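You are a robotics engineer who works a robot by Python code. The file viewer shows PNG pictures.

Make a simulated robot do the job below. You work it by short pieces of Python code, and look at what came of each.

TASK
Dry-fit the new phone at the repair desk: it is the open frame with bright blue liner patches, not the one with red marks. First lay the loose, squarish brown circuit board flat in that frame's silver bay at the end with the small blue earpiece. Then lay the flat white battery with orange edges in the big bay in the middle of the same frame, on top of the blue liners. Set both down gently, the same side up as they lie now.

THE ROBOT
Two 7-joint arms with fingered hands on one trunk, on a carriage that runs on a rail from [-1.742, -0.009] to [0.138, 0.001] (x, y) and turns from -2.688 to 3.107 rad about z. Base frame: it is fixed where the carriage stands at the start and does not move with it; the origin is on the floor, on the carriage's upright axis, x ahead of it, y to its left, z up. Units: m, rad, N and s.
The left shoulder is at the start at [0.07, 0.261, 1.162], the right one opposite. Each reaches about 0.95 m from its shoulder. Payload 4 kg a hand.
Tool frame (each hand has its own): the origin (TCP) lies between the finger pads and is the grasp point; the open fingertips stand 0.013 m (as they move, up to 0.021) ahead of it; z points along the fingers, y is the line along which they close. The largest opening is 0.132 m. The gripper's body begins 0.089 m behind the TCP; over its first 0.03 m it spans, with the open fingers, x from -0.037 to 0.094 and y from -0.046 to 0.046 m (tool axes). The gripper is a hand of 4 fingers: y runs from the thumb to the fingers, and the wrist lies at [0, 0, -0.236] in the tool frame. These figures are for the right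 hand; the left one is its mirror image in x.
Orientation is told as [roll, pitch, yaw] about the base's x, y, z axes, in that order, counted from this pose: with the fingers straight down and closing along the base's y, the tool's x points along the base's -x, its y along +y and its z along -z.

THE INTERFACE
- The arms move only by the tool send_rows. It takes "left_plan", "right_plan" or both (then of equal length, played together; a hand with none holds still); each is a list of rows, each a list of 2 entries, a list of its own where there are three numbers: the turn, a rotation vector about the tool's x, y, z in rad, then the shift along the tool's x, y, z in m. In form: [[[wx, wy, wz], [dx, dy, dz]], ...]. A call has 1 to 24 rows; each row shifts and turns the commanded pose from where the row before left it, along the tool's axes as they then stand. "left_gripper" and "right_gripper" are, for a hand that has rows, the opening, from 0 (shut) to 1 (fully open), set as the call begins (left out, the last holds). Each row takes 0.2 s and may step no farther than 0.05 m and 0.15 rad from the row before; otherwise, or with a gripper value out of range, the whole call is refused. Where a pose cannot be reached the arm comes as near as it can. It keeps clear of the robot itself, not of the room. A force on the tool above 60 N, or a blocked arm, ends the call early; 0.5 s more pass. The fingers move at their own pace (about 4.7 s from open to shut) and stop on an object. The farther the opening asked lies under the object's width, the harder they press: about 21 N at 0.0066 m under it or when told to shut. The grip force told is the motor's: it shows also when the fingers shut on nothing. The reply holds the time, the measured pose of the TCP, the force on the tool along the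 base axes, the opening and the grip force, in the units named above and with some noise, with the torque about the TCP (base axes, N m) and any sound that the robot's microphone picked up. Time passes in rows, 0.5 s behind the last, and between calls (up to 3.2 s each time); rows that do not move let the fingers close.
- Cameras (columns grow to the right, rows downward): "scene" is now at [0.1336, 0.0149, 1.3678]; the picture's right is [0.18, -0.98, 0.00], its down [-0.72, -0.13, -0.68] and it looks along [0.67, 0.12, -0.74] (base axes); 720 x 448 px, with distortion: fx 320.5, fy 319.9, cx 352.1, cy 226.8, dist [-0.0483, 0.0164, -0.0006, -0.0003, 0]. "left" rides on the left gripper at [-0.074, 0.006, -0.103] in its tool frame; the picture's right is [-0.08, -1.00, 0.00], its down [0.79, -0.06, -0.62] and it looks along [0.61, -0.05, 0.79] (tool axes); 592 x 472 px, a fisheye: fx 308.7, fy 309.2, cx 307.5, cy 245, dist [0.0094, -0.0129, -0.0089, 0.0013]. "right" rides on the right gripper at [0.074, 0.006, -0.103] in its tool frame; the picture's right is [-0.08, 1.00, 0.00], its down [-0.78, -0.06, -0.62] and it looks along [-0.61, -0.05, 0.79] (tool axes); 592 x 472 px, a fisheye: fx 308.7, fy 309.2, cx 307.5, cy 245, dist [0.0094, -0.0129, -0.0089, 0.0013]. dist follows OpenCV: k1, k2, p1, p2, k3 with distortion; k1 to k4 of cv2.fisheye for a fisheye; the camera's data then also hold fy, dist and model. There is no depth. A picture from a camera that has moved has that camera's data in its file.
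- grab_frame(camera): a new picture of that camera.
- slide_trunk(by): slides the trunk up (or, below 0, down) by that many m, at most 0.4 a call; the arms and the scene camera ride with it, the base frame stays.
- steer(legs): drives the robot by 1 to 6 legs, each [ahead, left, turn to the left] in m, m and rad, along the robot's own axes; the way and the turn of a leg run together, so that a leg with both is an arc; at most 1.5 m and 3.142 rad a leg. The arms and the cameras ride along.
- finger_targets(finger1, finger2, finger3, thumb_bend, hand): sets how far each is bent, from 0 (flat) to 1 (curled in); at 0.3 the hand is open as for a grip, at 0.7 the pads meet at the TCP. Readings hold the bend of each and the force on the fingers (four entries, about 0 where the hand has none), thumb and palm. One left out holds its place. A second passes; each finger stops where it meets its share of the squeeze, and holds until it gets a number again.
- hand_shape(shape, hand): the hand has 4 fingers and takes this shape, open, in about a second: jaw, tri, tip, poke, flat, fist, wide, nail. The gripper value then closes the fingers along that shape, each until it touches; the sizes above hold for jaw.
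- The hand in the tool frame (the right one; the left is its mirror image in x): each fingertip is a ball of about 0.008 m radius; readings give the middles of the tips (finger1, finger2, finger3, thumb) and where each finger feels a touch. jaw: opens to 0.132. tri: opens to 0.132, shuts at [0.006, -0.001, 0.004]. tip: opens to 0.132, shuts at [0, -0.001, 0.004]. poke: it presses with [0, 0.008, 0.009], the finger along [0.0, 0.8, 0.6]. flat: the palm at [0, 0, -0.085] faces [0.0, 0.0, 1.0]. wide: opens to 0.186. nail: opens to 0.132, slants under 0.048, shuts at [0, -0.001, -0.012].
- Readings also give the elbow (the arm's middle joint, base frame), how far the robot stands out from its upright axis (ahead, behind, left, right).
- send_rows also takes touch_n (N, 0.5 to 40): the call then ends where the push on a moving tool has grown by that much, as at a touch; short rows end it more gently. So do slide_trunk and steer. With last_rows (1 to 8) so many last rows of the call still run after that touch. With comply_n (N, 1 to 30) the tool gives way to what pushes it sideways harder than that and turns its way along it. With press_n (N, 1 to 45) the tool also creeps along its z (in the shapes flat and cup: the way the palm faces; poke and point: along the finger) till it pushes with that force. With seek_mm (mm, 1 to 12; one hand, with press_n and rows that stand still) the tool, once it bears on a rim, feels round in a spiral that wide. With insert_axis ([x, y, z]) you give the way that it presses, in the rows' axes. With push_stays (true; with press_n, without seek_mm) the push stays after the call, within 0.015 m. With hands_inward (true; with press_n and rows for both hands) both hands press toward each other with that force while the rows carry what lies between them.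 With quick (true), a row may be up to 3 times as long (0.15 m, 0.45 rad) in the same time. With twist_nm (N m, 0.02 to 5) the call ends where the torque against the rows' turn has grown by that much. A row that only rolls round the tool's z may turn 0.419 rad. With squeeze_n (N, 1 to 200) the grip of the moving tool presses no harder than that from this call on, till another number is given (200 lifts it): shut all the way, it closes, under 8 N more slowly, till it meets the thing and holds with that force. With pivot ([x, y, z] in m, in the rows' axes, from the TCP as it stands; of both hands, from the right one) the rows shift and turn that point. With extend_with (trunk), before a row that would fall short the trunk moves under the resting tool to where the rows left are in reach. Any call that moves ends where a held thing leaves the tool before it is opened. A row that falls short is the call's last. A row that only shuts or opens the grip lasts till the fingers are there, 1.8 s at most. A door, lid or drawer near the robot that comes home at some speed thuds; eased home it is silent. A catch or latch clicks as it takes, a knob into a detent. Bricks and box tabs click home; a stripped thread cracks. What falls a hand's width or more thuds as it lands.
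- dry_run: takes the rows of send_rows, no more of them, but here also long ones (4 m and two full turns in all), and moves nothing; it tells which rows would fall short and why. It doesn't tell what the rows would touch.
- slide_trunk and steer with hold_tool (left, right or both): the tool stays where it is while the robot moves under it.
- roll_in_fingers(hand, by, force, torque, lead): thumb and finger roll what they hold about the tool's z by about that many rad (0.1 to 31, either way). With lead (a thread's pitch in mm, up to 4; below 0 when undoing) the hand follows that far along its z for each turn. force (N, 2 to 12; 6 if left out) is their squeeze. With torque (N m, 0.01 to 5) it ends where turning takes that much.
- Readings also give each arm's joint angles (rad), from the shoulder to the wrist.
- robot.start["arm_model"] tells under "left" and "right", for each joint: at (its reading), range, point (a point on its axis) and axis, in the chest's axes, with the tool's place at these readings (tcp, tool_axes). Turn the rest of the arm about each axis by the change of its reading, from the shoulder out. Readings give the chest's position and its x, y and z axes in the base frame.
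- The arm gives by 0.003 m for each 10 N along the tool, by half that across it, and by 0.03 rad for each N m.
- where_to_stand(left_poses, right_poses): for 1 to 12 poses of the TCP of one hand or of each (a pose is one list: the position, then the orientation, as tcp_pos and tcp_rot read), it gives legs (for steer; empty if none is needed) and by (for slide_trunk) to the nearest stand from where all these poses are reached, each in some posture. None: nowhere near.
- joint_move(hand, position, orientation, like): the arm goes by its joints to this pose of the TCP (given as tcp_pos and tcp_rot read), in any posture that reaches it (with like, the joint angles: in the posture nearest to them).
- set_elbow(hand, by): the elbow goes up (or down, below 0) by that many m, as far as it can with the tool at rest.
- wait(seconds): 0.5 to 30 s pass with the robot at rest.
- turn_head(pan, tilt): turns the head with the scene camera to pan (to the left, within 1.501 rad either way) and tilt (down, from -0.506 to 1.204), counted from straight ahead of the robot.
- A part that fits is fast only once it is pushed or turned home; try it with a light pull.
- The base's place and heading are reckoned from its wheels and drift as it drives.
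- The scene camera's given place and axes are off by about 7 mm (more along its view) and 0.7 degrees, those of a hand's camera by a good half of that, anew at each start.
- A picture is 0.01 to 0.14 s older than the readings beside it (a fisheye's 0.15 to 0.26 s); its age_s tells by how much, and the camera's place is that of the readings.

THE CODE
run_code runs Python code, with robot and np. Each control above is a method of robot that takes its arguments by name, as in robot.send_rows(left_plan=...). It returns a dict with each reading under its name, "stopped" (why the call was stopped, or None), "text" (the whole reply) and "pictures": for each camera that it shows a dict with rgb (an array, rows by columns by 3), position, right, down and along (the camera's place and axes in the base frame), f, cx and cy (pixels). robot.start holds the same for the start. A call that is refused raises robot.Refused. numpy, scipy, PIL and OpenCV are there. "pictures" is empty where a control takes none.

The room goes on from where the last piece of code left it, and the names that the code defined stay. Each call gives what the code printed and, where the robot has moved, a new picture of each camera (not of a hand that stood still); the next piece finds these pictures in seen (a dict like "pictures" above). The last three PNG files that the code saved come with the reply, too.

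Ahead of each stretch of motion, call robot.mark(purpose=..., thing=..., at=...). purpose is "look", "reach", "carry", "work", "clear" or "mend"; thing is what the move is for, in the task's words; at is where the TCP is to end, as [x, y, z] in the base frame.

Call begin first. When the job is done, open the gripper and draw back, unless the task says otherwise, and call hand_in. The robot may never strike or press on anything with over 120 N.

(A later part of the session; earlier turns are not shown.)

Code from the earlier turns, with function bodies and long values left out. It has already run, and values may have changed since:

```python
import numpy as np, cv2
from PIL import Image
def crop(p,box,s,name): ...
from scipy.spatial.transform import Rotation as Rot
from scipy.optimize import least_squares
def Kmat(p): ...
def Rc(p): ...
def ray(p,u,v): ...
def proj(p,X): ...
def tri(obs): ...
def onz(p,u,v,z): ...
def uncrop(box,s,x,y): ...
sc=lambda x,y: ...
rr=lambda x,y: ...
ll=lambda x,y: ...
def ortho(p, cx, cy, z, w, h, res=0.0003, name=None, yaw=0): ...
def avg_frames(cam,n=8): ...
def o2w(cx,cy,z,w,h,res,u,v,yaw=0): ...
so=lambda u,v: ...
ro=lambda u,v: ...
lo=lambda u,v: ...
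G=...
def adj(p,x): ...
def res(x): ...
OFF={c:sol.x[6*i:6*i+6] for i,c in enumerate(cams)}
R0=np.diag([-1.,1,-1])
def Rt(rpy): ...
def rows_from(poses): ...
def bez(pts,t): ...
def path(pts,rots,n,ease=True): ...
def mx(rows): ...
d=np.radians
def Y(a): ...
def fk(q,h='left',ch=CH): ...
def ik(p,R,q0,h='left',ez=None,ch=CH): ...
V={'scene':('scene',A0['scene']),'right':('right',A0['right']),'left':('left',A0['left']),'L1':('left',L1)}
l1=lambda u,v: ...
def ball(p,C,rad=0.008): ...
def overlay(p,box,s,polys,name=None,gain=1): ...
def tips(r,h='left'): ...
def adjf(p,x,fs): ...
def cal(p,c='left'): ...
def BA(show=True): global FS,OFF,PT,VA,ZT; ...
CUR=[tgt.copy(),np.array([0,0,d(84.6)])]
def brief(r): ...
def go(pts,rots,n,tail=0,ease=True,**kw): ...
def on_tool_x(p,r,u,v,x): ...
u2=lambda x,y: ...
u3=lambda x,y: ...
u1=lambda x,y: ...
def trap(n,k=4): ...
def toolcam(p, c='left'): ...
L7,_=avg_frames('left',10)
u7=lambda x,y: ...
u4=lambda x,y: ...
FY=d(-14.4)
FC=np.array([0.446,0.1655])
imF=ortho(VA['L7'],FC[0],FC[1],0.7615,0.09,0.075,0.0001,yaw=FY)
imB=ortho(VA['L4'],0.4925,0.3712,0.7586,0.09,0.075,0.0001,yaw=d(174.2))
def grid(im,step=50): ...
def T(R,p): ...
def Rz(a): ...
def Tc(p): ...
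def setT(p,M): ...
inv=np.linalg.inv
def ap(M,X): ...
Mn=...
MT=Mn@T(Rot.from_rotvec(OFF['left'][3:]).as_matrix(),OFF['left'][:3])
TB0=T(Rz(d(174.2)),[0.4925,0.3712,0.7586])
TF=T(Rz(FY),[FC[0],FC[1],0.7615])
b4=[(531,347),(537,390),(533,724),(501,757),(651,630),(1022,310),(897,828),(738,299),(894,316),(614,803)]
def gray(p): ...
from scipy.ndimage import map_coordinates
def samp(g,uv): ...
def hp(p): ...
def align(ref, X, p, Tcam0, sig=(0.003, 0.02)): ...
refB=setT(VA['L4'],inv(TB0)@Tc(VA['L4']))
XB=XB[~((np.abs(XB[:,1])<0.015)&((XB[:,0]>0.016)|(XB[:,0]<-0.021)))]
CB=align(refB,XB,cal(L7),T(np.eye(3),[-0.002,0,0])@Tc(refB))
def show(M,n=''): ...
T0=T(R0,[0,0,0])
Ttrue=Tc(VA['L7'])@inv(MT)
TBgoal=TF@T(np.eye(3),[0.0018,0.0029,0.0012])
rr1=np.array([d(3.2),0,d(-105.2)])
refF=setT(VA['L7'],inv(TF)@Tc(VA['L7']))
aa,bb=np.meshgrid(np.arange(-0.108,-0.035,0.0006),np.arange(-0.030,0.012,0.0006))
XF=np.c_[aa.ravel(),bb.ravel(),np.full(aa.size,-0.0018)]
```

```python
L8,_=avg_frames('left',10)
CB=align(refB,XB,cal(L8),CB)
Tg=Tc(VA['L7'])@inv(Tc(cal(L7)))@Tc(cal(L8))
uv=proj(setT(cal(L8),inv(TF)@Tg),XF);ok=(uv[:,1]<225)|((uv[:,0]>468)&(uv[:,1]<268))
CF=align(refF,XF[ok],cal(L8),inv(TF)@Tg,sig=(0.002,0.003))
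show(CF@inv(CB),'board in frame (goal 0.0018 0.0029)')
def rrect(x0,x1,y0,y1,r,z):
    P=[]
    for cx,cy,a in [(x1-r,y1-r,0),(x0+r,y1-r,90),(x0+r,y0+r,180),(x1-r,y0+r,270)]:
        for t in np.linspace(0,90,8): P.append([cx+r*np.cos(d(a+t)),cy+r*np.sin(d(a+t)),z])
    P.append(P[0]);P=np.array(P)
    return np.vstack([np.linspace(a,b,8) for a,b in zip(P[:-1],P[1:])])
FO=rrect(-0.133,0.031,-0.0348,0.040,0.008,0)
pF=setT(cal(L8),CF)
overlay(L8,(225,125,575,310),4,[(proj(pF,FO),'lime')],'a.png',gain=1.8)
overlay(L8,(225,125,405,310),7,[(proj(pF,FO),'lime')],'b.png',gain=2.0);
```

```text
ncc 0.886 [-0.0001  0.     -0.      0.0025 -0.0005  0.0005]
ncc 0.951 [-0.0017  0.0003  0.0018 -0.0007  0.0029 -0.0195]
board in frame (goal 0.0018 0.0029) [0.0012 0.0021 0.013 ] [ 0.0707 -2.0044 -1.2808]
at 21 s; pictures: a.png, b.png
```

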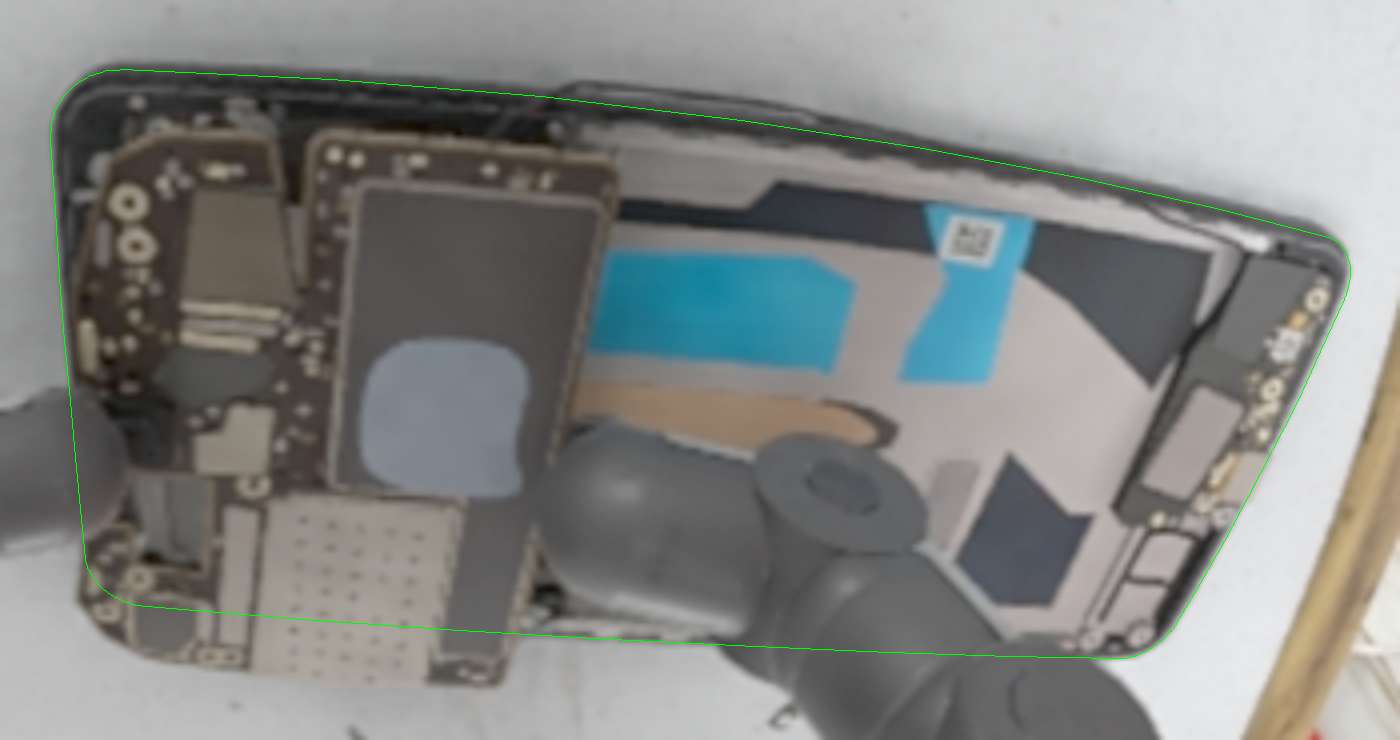

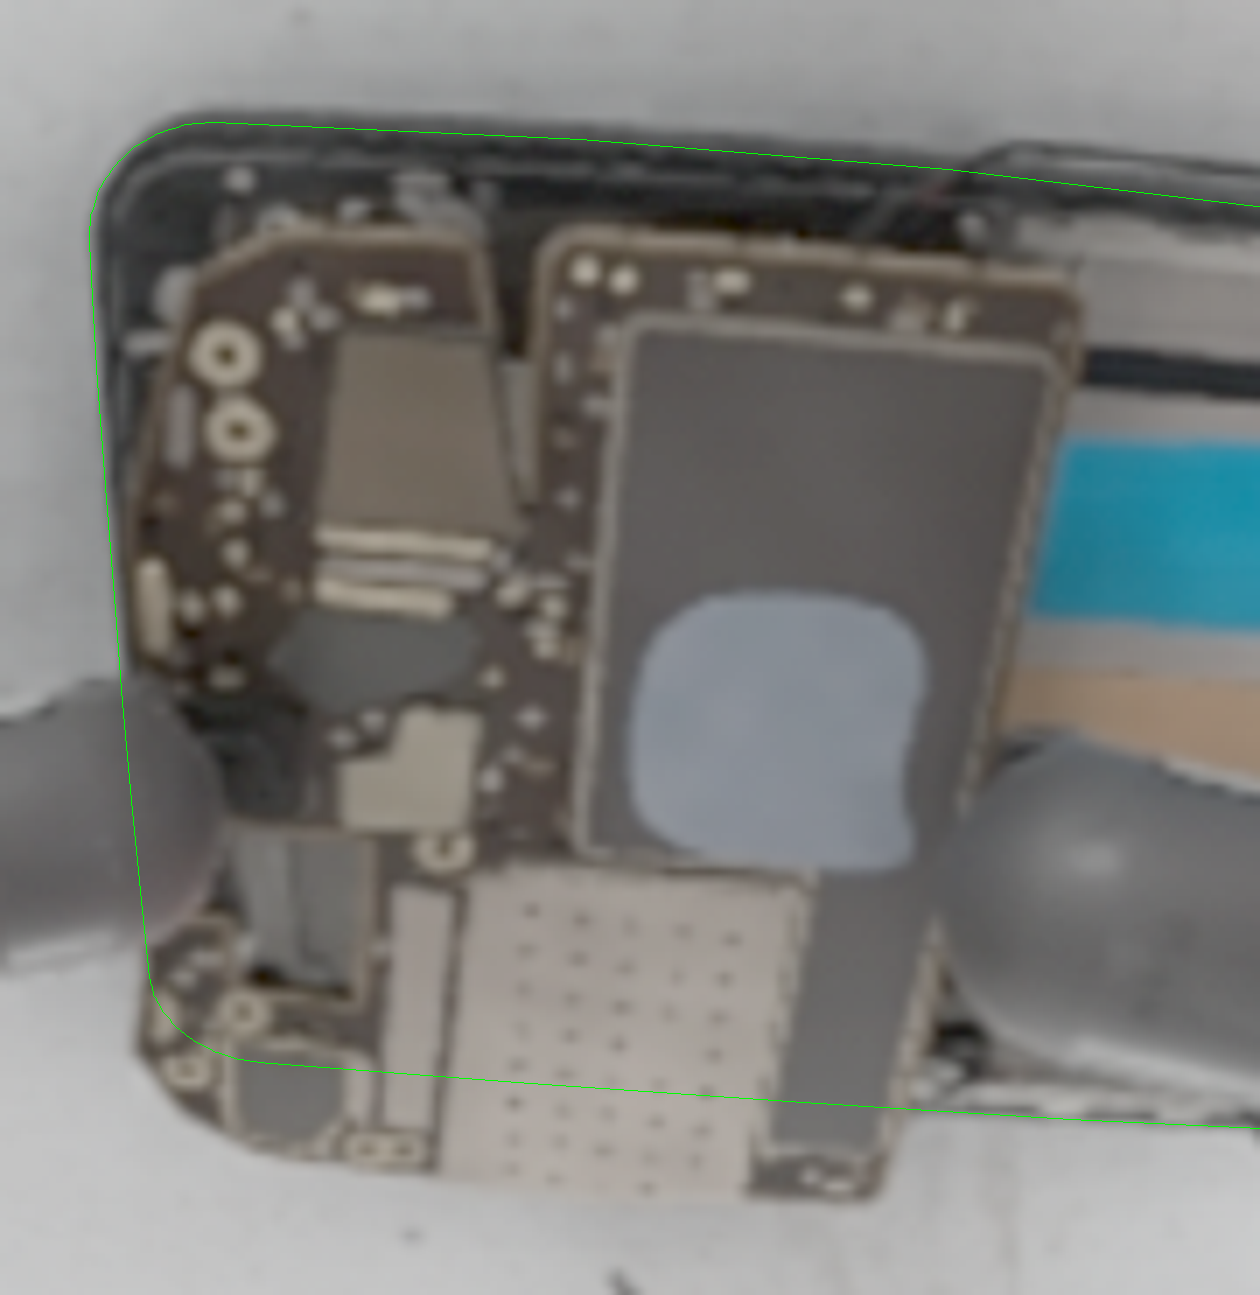

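```python
rr2=CUR[1]+[0,0,d(1.1)]
r10=go([CUR[0]+Rz(FY)@[0.0006,0.0008,-0.007]],[rr2],4,touch_n=1.5)
```

```text
{'t': 22.9, 'stopped': "stopped in row 4 (left hand): the force on the tool changed by as much as was asked; the commanded pose now lies on the row's line, as far along as the tool got", 'left_tcp_pos': [0.4461, 0.167, 0.7658], 'left_tcp_rot': [0.049, 0.001, -1.82], 'left_wrist_force': [-0.9, -0.7, 1.1], 'left_ft_torque': [-0.08, 0.03, 0.03], 'left_gripper_width': 0.0418, 'left_grip_force': 5.2, 'left_finger forces': [0.0, 10.8, 0.0, 0.1, 8.6, 0.0], 'left_fingertips': [[-0.0241, 0.0916, -0.0027], [0.0004, 0.0287, -0.0109], [0.0233, 0.0921, -0.0029], [0.0004, -0.0301, -0.0127]], 'left_bend': [0.12, 0.61, 0.12, 0.45], 'left_joint angles': [1.189, 0.733, -1.539, 1.911, -1.957, 1.426, -2.192]}
at 23 s; pictures: scene, left
```

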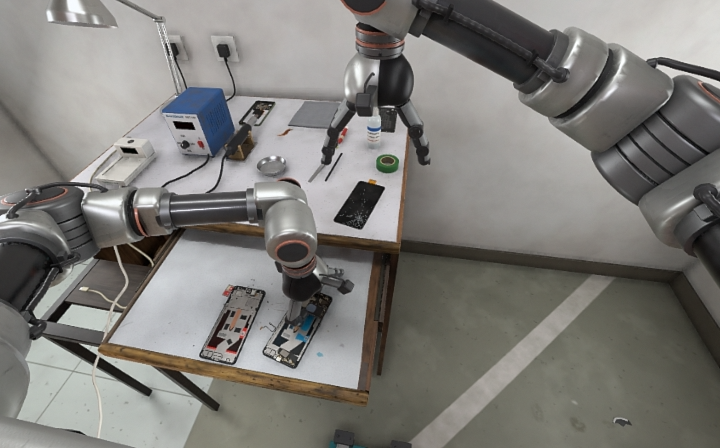

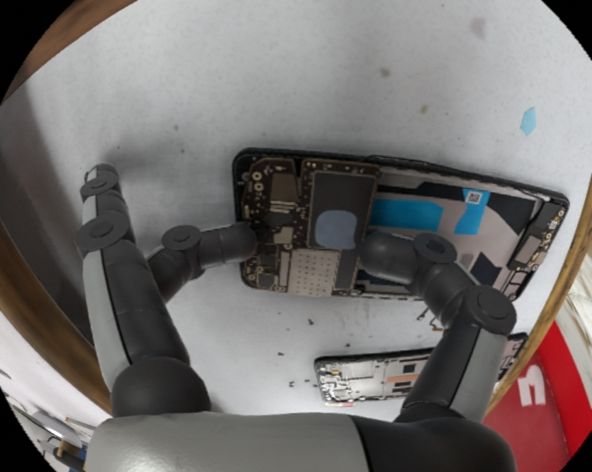

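```python
L9,_=avg_frames('left',10)
CB=align(refB,XB,cal(L9),CB)
g=CF@inv(Tc(cal(L8)))@Tc(cal(L9))
uv=proj(setT(cal(L9),g),XF);ok=(uv[:,1]<225)|((uv[:,0]>468)&(uv[:,1]<268))
CF=align(refF,XF[ok],cal(L9),g,sig=(0.002,0.003))
show(CF@inv(CB),'board in frame (goal 0.0018 0.0029)')
pF=setT(cal(L9),CF)
overlay(L9,(225,130,405,315),7,[(proj(pF,FO),'lime')],'b.png',gain=2.0);
```

```text
ncc 0.869 [-0.0001 -0.0001  0.      0.0076 -0.001  -0.0001]
ncc 0.949 [-0.0017 -0.0002 -0.0028 -0.0006 -0.0022 -0.0063]
board in frame (goal 0.0018 0.0029) [0.0007 0.0017 0.004 ] [-0.555  -1.976  -0.4767]
at 23 s; pictures: b.png
```

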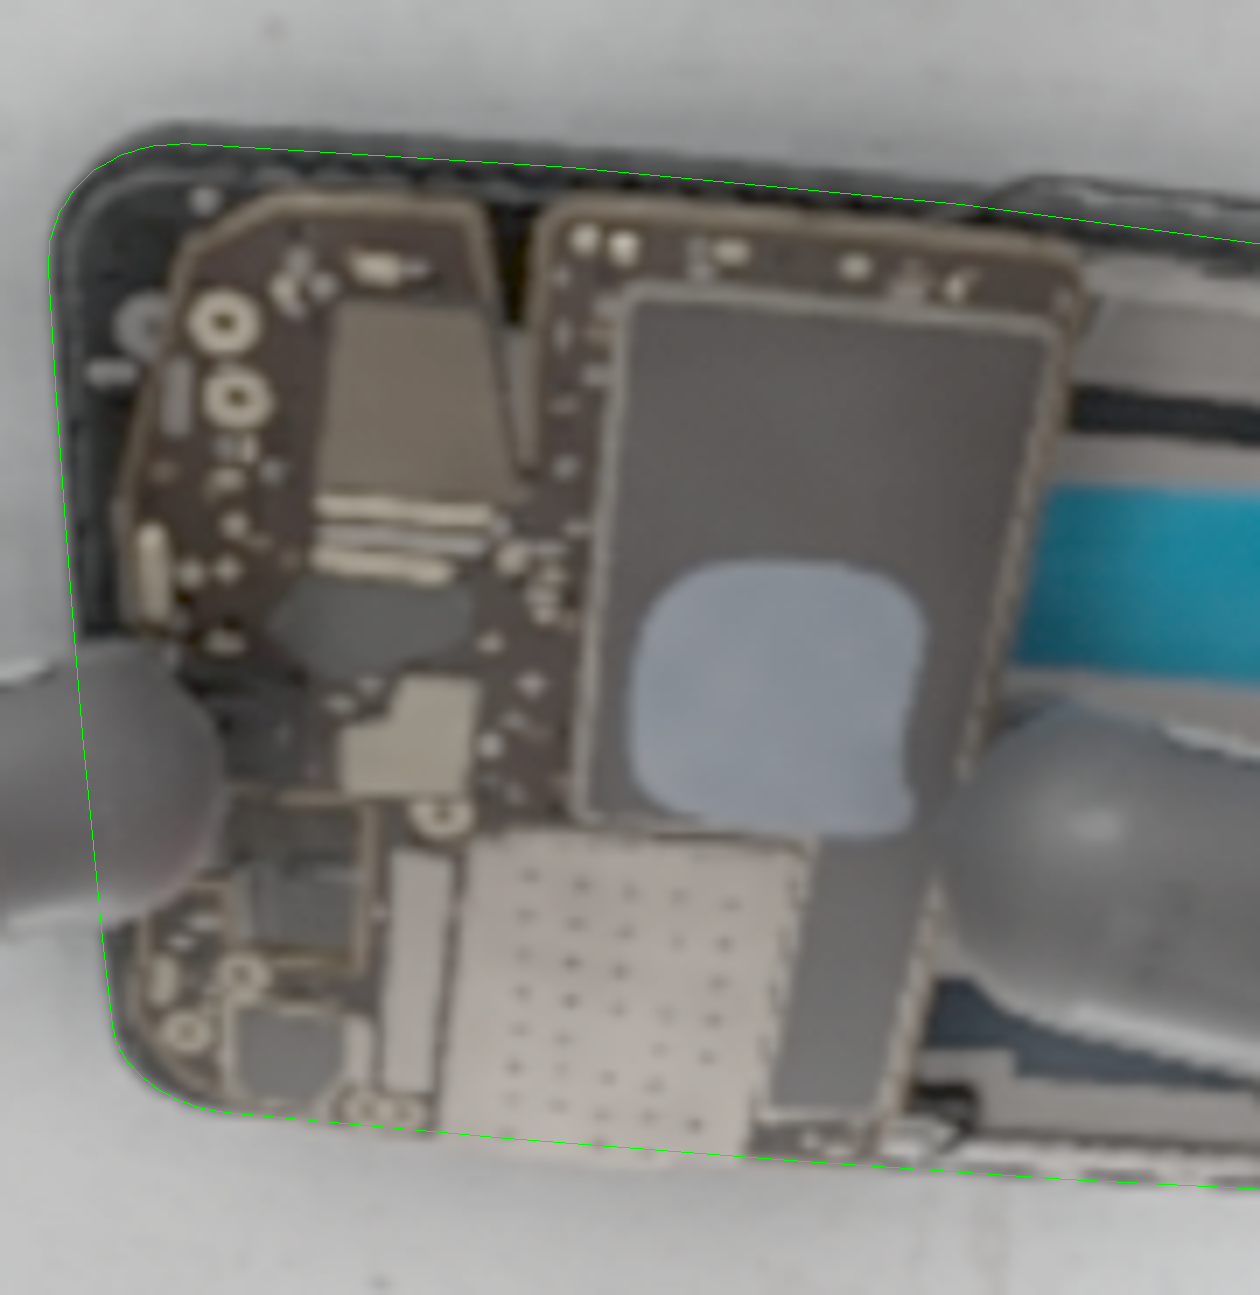

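```python
w=robot.wait(seconds=0.6);brief(w);print([ (k,v) for k,v in w.items() if 'touch' in k or 'sound' in k or 'mean' in k]);print([ (k,v) for k,v in r10.items() if 'touch' in k or 'sound' in k])
L9b,_=avg_frames('left',10)
print(np.abs(L9b['rgb'].astype(float)-L9['rgb']).mean())
overlay(L8,(160,0,592,410),3,[],'a.png',gain=1.3);overlay(L9b,(160,0,592,410),3,[],'b.png',gain=1.3);overlay(L7,(160,0,592,410),3,[],'c.png',gain=1.3);
```

```text
{'t': 23.5, 'stopped': None, 'left_tcp_pos': [0.4461, 0.167, 0.7658], 'left_tcp_rot': [0.049, 0.001, -1.82], 'left_wrist_force': [-0.3, 0.4, 1.0], 'left_ft_torque': [-0.08, 0.0, -0.02], 'left_gripper_width': 0.0418, 'left_grip_force': 5.2, 'left_finger forces': [0.0, 10.8, 0.0, 0.1, 8.5, 0.0], 'left_fingertips': [[-0.0241, 0.0916, -0.0027], [0.0004, 0.0287, -0.0109], [0.0233, 0.0921, -0.0029], [0.0004, -0.0301, -0.0127]], 'left_bend': [0.12, 0.61, 0.12, 0.45], 'left_joint angles': [1.189, 0.733, -1.541, 1.911, -1.957, 1.426, -2.19]}
[('left_mean force', [-0.26, 0.04, 0.51]), ('left_touch', [None, [0.0012, 0.027, -0.0028], None, [0.0027, -0.023, -0.0044]]), ('right_mean force', [-0.04, 0.07, -0.04])]
[('left_touch', [None, [0.0021, 0.0267, -0.0033], None, [0.0026, -0.0231, -0.0054]])]
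2.9131320144296837
at 23 s; pictures: scene, a.png, b.png, c.png
```

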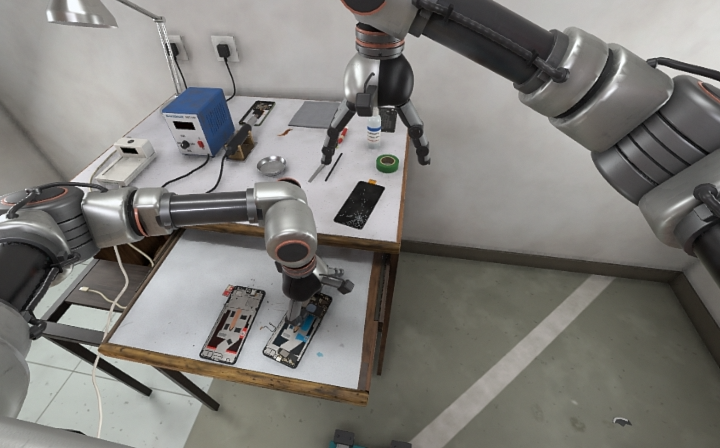

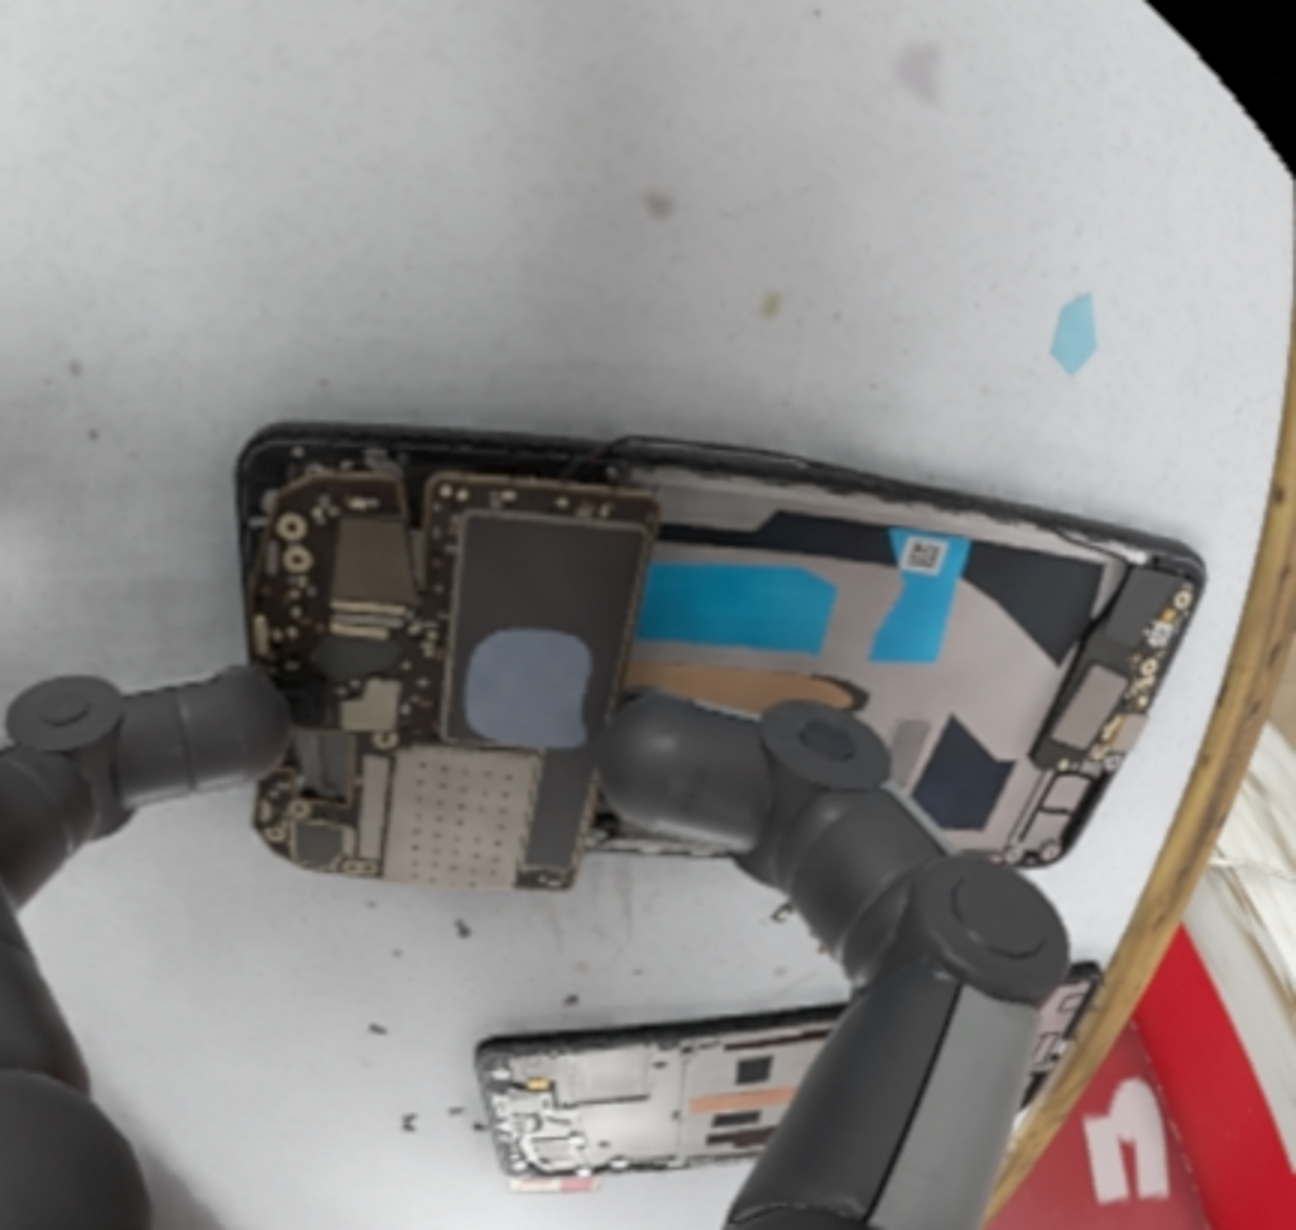

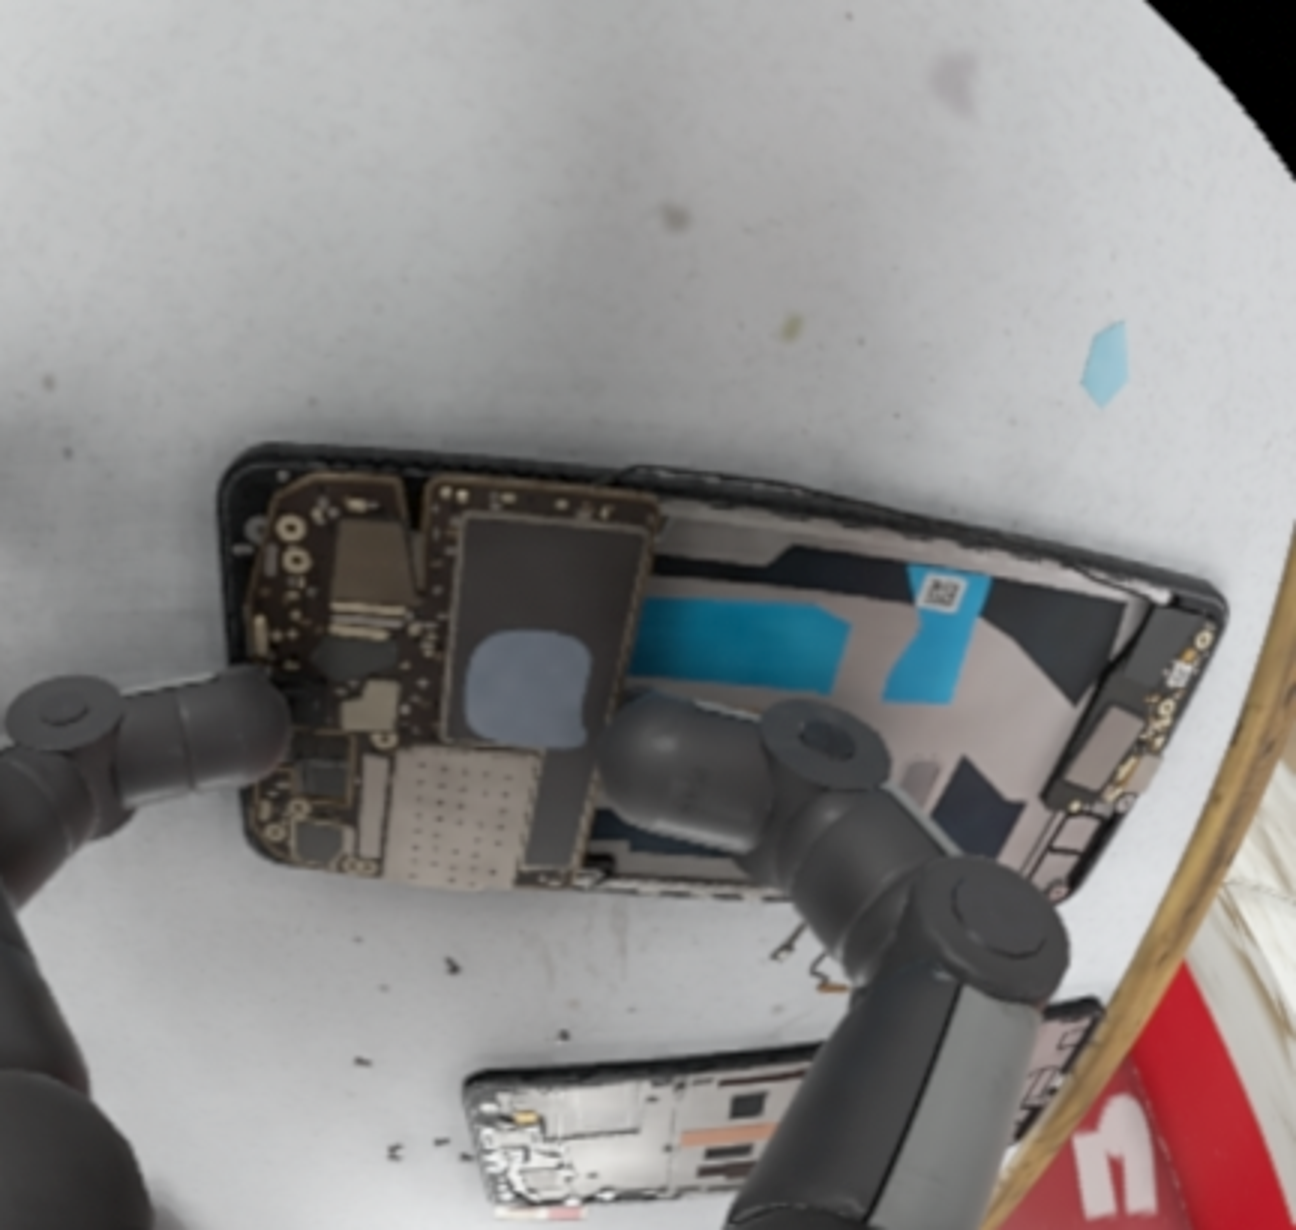

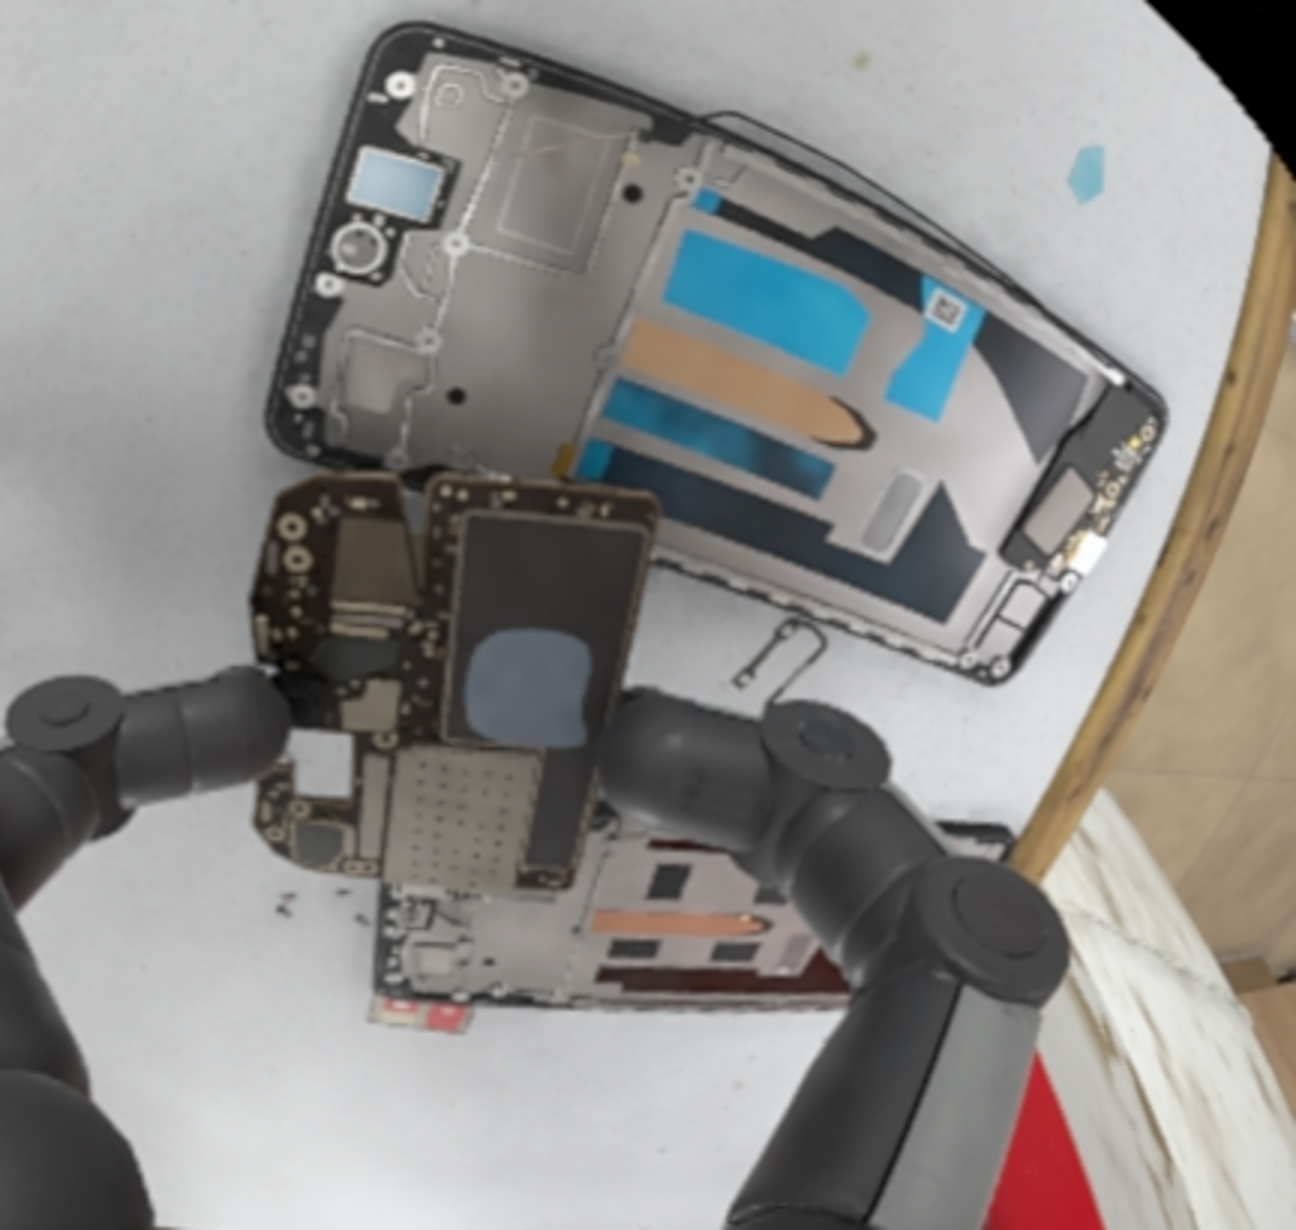

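```python
V['L8']=('left',L8);V['L9']=('left',L9b)
U=lambda v,q:(v,np.array(uncrop((160,0),3,*q)))
tab={'t_grey':[(921,72),(954,82)],'t_s4':[(658,204),(677,217)],'t_s10':[(770,305),(791,327)],'t_blue':[(1075,334),(1107,364)],'t_A':[(75,368),(48,382)],'t_B':[(93,435),(67,453)],'t_spot2':[(462,929),(452,966)],'t_spot1':[(378,1029),(363,1061)],'t_spot3':[(571,1000),(563,1036)],'t_s8':[(398,953),(384,988)],'qr':[(923,554),(941,593)],
'f1':[(869,661),(882,702),(885,398)],'f2':[(936,661),(951,703),(938,421)],'f3':[(823,654),(836,694),(845,375)],'f4':[(835,589),(850,626),(869,316)],'f5':[(1059,667),(1077,708),(1037,464)],'f6':[(953,715),(965,757),(941,481)],'f7':[(777,511),(793,545),(833,227)],'wdot':[(298,453),(282,475),(439,42)],
'subring':[(1182,598),(1204,638),(1149,431)],'subdot':[(1063,765),(1074,807),(1029,565)],'cable':[(628,438),(635,467),(730,113)]}
for k,qs_ in tab.items():
    G.setdefault(k,[])
    for v,q in zip(['L8','L9','L7'],qs_): G[k].append(U(v,q))
G['t_A']+=[ro(1203,298),so(1220,274)];G['t_B']+=[ro(1170,297),so(1188,272)]
BA(False)
for k in list(tab)+['ear','dotb','dotb2']: print(k,ap(inv(TF),PT[k])[0],round((PT[k][2]-ZT)*1000,1),[round(float(np.linalg.norm(proj(VA[c],PT[k])[0]-uv)),1) for c,uv in G[k]])
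show(inv(TF)@Tc(VA['L9'])@inv(CB),'board in frame');show(inv(TF)@Tc(VA['L7'])@inv(Tc(refF)),'frame shift');show(inv(TB0)@Tc(VA['L4'])@inv(Tc(refB)),'board ref shift')
```

```text
cost 115.1415750384708 488 zt 0.7575904404446302 0.00040816338725219934 {'scene': np.float64(-0.0010829526651738824), 'right': np.float64(-0.0010526224883303007), 'left': np.float64(-0.0038763591022910045)}
[[-0.003   0.0047 -0.     -0.0003 -0.0049  0.0127]
 [ 0.001  -0.0006  0.0035  0.0037  0.0027  0.0014]
 [-0.0008 -0.0001 -0.0046 -0.0035  0.0016 -0.0018]]
[[-0.0002  0.0003  0.     -0.     -0.0007  0.0018]
 [ 0.0002 -0.0001  0.0002  0.0017  0.0012  0.0006]
 [ 0.0006 -0.0001  0.0003  0.0009 -0.0013  0.0011]
 [-0.001  -0.0009 -0.0014 -0.0071 -0.0106  0.0118]
 [-0.0001  0.0017 -0.0012 -0.0003  0.0003 -0.0009]
 [ 0.001  -0.0006  0.0009  0.0017  0.0011 -0.0007]
 [-0.0018  0.0001 -0.0004 -0.0033  0.0072 -0.0153]
 [-0.0002 -0.0001  0.001   0.0024  0.0027 -0.0006]
 [-0.0007  0.001  -0.0014  0.0013  0.002   0.0015]
 [ 0.0018 -0.0008  0.0008  0.0017 -0.0014  0.0021]]
[array([-2.7, -1.5]), array([-0. , -0.6]), array([-0.9, -1.7]), array([-0.7,  0.2]), array([3.4, 2.4]), array([2.1, 0.7]), array([-0.6, -0.1])]
t_grey [-0.0547 -0.0938 -0.0039] 0.0 [0.1, 0.4, 0.3, 0.5, 0.4]
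t_s4 [-0.0226 -0.0677 -0.004 ] -0.1 [0.2, 0.1, 0.2, 0.4, 0.4]
t_s10 [-0.0393 -0.0567 -0.0038] 0.2 [0.5, 0.1, 0.2, 0.2, 0.2, 0.2]
t_blue [-0.0881 -0.0636 -0.0041] -0.2 [0.1, 0.1, 0.1, 0.7, 0.3, 0.2]
t_A [ 0.0556 -0.0413 -0.004 ] -0.1 [0.2, 0.1, 0.2, 0.2]
t_B [ 0.0537 -0.0311 -0.0038] 0.2 [0.1, 0.1, 0.4, 0.5]
t_spot2 [-0.0078  0.0687 -0.0037] 0.2 [0.1, 0.4, 0.2, 0.3, 0.4, 0.5, 0.2]
t_spot1 [ 0.0092  0.108  -0.0037] 0.2 [0.2, 0.2, 0.2, 0.2, 0.1, 0.1, 0.2, 0.1]
t_spot3 [-0.0338  0.0909 -0.0036] 0.3 [0.1, 0.3, 0.3, 0.3, 0.4, 0.2, 0.2]
t_s8 [ 0.0053  0.0792 -0.0043] -0.4 [0.1, 0.2, 0.3, 0.1, 0.2]
qr [-0.071  -0.0246 -0.0011] 2.8 [0.4, 0.4, 0.3, 0.2, 0.4]
f1 [-0.0681 -0.0047 -0.001 ] 2.9 [0.2, 0.1, 0.2]
f2 [-0.0813 -0.0053 -0.0024] 1.5 [0.3, 0.3, 0.0]
f3 [-0.0594 -0.0052 -0.0009] 3.0 [0.1, 0.6, 0.7]
f4 [-0.0584 -0.0165 -0.0017] 2.2 [0.3, 0.2, 0.2]
f5 [-0.1071 -0.0078 -0.0022] 1.7 [0.1, 0.4, 0.4]
f6 [-0.0886  0.0046 -0.002 ] 1.9 [0.3, 0.3, 0.6]
f7 [-0.0461 -0.0275 -0.0022] 1.7 [0.2, 0.3, 0.2]
wdot [ 0.0217 -0.0313  0.0022] 6.1 [0.5, 0.3, 0.2]
subring [-0.1266 -0.027   0.0005] 4.4 [0.2, 0.1, 0.4]
subdot [-0.116   0.0109  0.0012] 5.1 [0.3, 0.2, 0.0]
cable [-0.0217 -0.0369  0.002 ] 5.9 [0.4, 0.2, 0.2]
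ear [ 0.021  -0.0082  0.0007] 4.7 [0.4, 0.4, 0.2, 0.3, 0.3]
dotb [ 0.0013  0.0229 -0.0023] 1.6 [0.2, 0.3, 0.2, 0.2, 0.2]
dotb2 [-0.0132 -0.0186 -0.002 ] 1.9 [0.3, 0.3, 0.4, 0.3]
board in frame [0.0007 0.0026 0.0036] [-0.6589 -1.8992  0.2803]
frame shift [0.0004 0.0003 0.0002] [ 0.1575 -0.0445  0.3767]
board ref shift [-0.0003 -0.0002  0.0002] [-0.0079  0.0175  0.0929]
at 23 s; pictures: none, as the robot has not moved
```

```python
SS,_=avg_frames('scene',8)
ps=dict(VA['scene']);ps['rgb']=SS['rgb']
ims=[grid(ortho(p,0.667,0.333,0.8315,0.10,0.12,0.0002,yaw=d(8.5))) for p in [ps,VA['L1'],VA['L7']]]
Image.fromarray(np.hstack(ims)).save('a.png')
FY=d(-14.05);TF=T(Rz(FY),[FC[0],FC[1],0.7615]);refF=setT(VA['L7'],inv(TF)@Tc(VA['L7']))
Image.fromarray(np.hstack([grid(ortho(refF,-0.05,0.0,z,0.10,0.18,0.00015),100) for z in [-0.002,0.002]])).save('b.png')
show(inv(TF)@Tc(VA['L9'])@inv(CB),'board in frame')
```

```text
board in frame [0.0007 0.0026 0.0036] [-0.6589 -1.8992 -0.0697]
at 23 s; pictures: a.png, b.png
```

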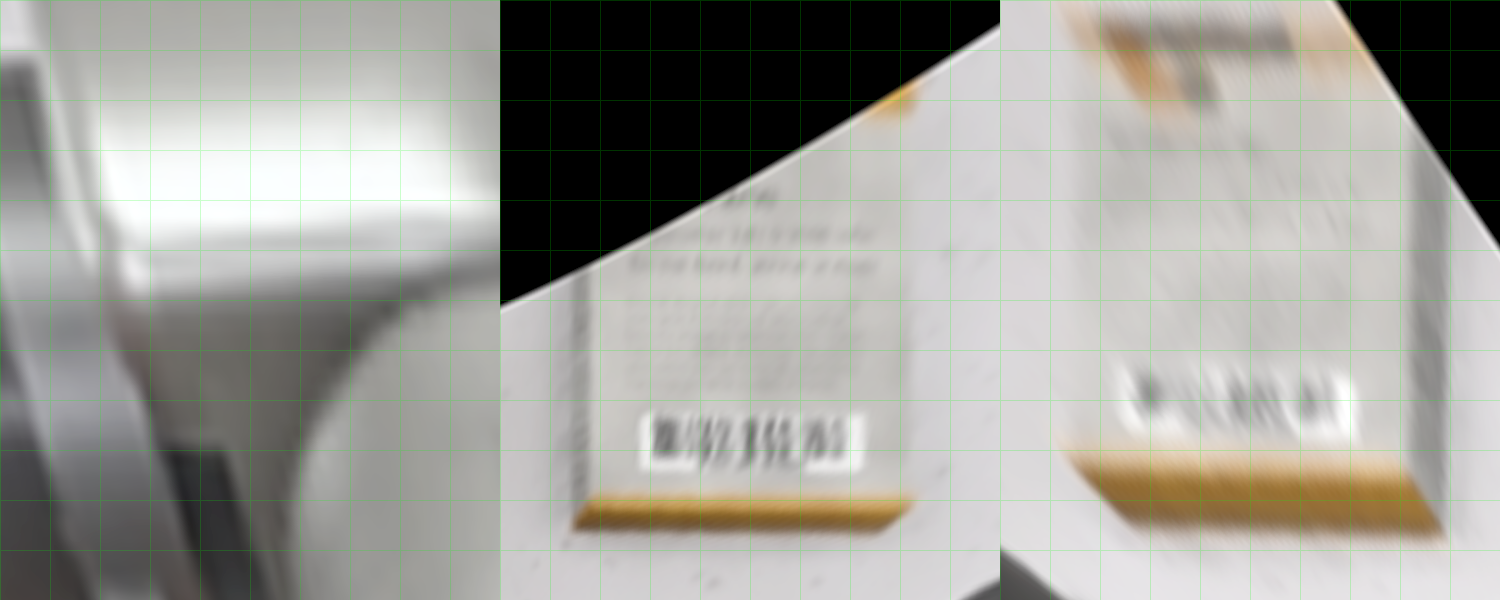

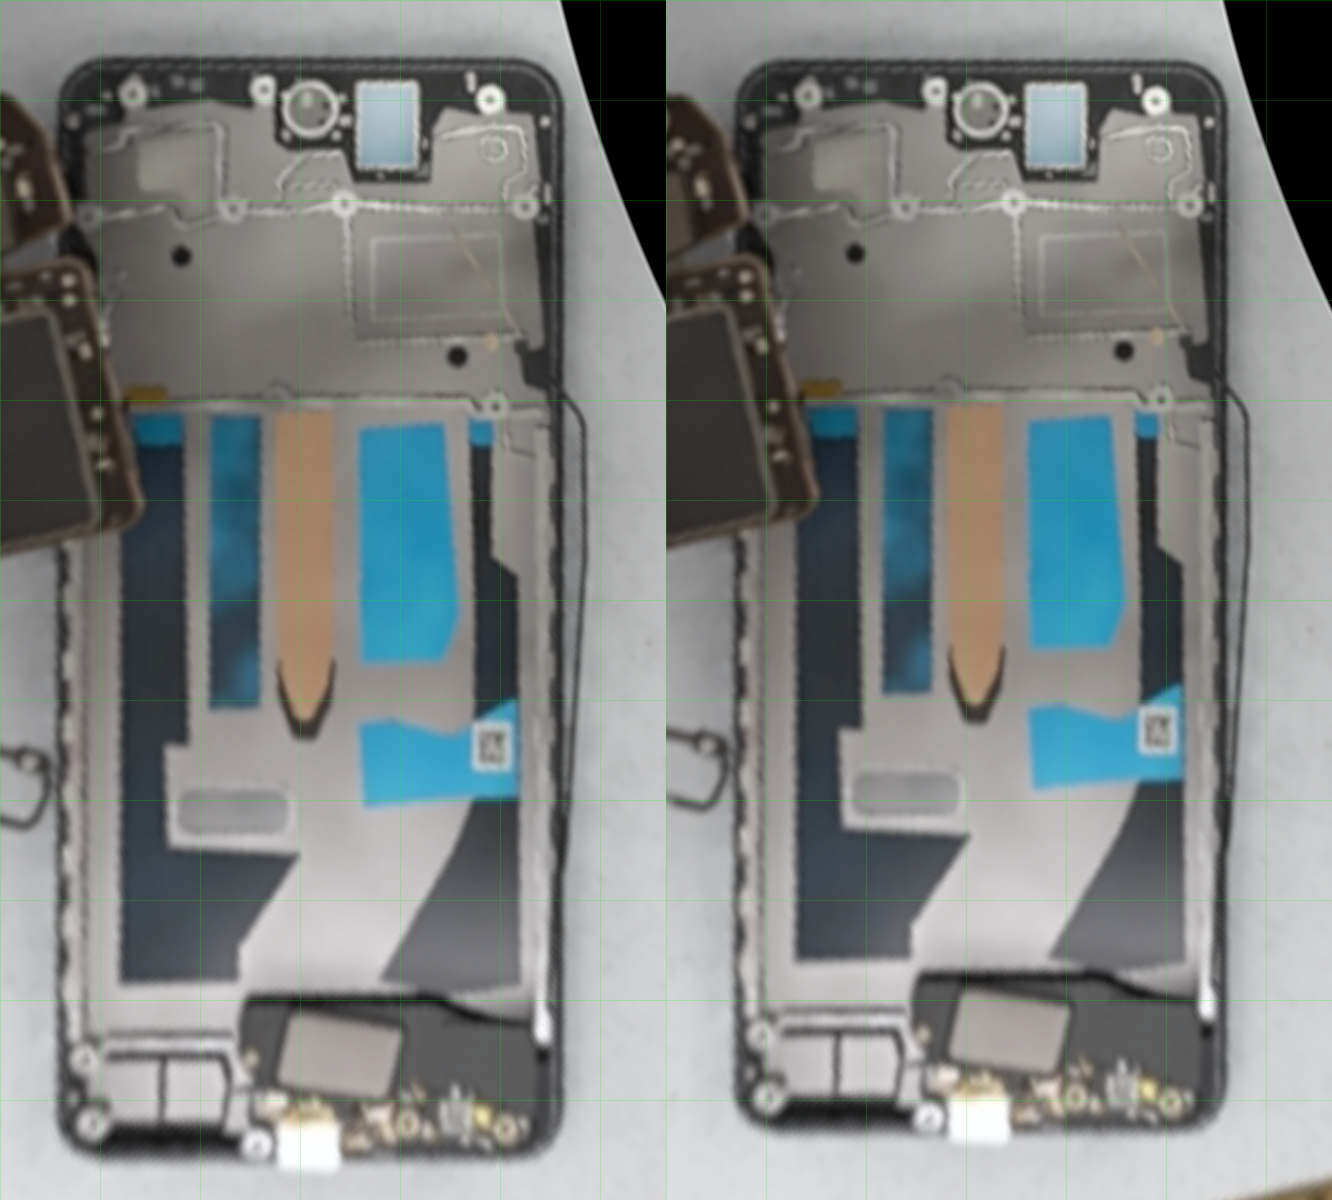

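```python
CUR[0]=np.array([0.4461,0.167,0.7658])
rr3=np.array([0.024,0,CUR[1][2]])
p1=CUR[0]+Rz(FY)@[0.0015,0.0004,0.0001]
rows=path([CUR[0],p1],[CUR[1],rr3],3)+path([p1,p1+[0,0,-0.005]],[rr3,rr3],10,ease=False)
r11=robot.send_rows(left_plan=rows,touch_n=1.5);brief(r11)
CUR[0]=np.array(r11['left_tcp_pos']);CUR[1]=rr3
w=robot.wait(seconds=0.5);print(w['left_ft_torque'],w['left_finger forces'],[ (k,v) for k,v in w.items() if 'touch' in k or 'sound' in k or 'mean' in k])
L10,_=avg_frames('left',10)
overlay(L10,(160,0,592,410),3,[],'a.png',gain=1.3)
overlay(L10,(225,130,405,315),7,[],'b.png',gain=2.0);
```

```text
{'t': 25.1, 'stopped': "stopped in row 6 (left hand): the force on the tool changed by as much as was asked; the commanded pose now lies on the row's line, as far along as the tool got", 'left_tcp_pos': [0.4468, 0.1674, 0.7645], 'left_tcp_rot': [0.024, -0.003, -1.822], 'left_wrist_force': [0.1, -0.8, 1.5], 'left_ft_torque': [-0.06, 0.05, -0.02], 'left_gripper_width': 0.0416, 'left_grip_force': 5.5, 'left_finger forces': [0.0, 12.8, 0.0, 0.1, 7.9, 0.1], 'left_fingertips': [[-0.0241, 0.0916, -0.0027], [0.0004, 0.0287, -0.0109], [0.0233, 0.0921, -0.0029], [0.0004, -0.0301, -0.0127]], 'left_bend': [0.12, 0.61, 0.12, 0.45], 'left_joint angles': [1.189, 0.723, -1.538, 1.881, -1.927, 1.435, -2.215]}
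[0.02, 0.02, -0.03] [0.0, 12.7, 0.0, 0.0, 7.8, 0.0] [('left_mean force', [-0.19, 0.14, 0.83]), ('left_touch', [None, [0.0011, 0.0267, -0.0033], None, [0.0009, -0.0229, -0.0051]]), ('right_mean force', [-0.27, -0.59, 0.05])]
at 26 s; pictures: scene, a.png, b.png
```

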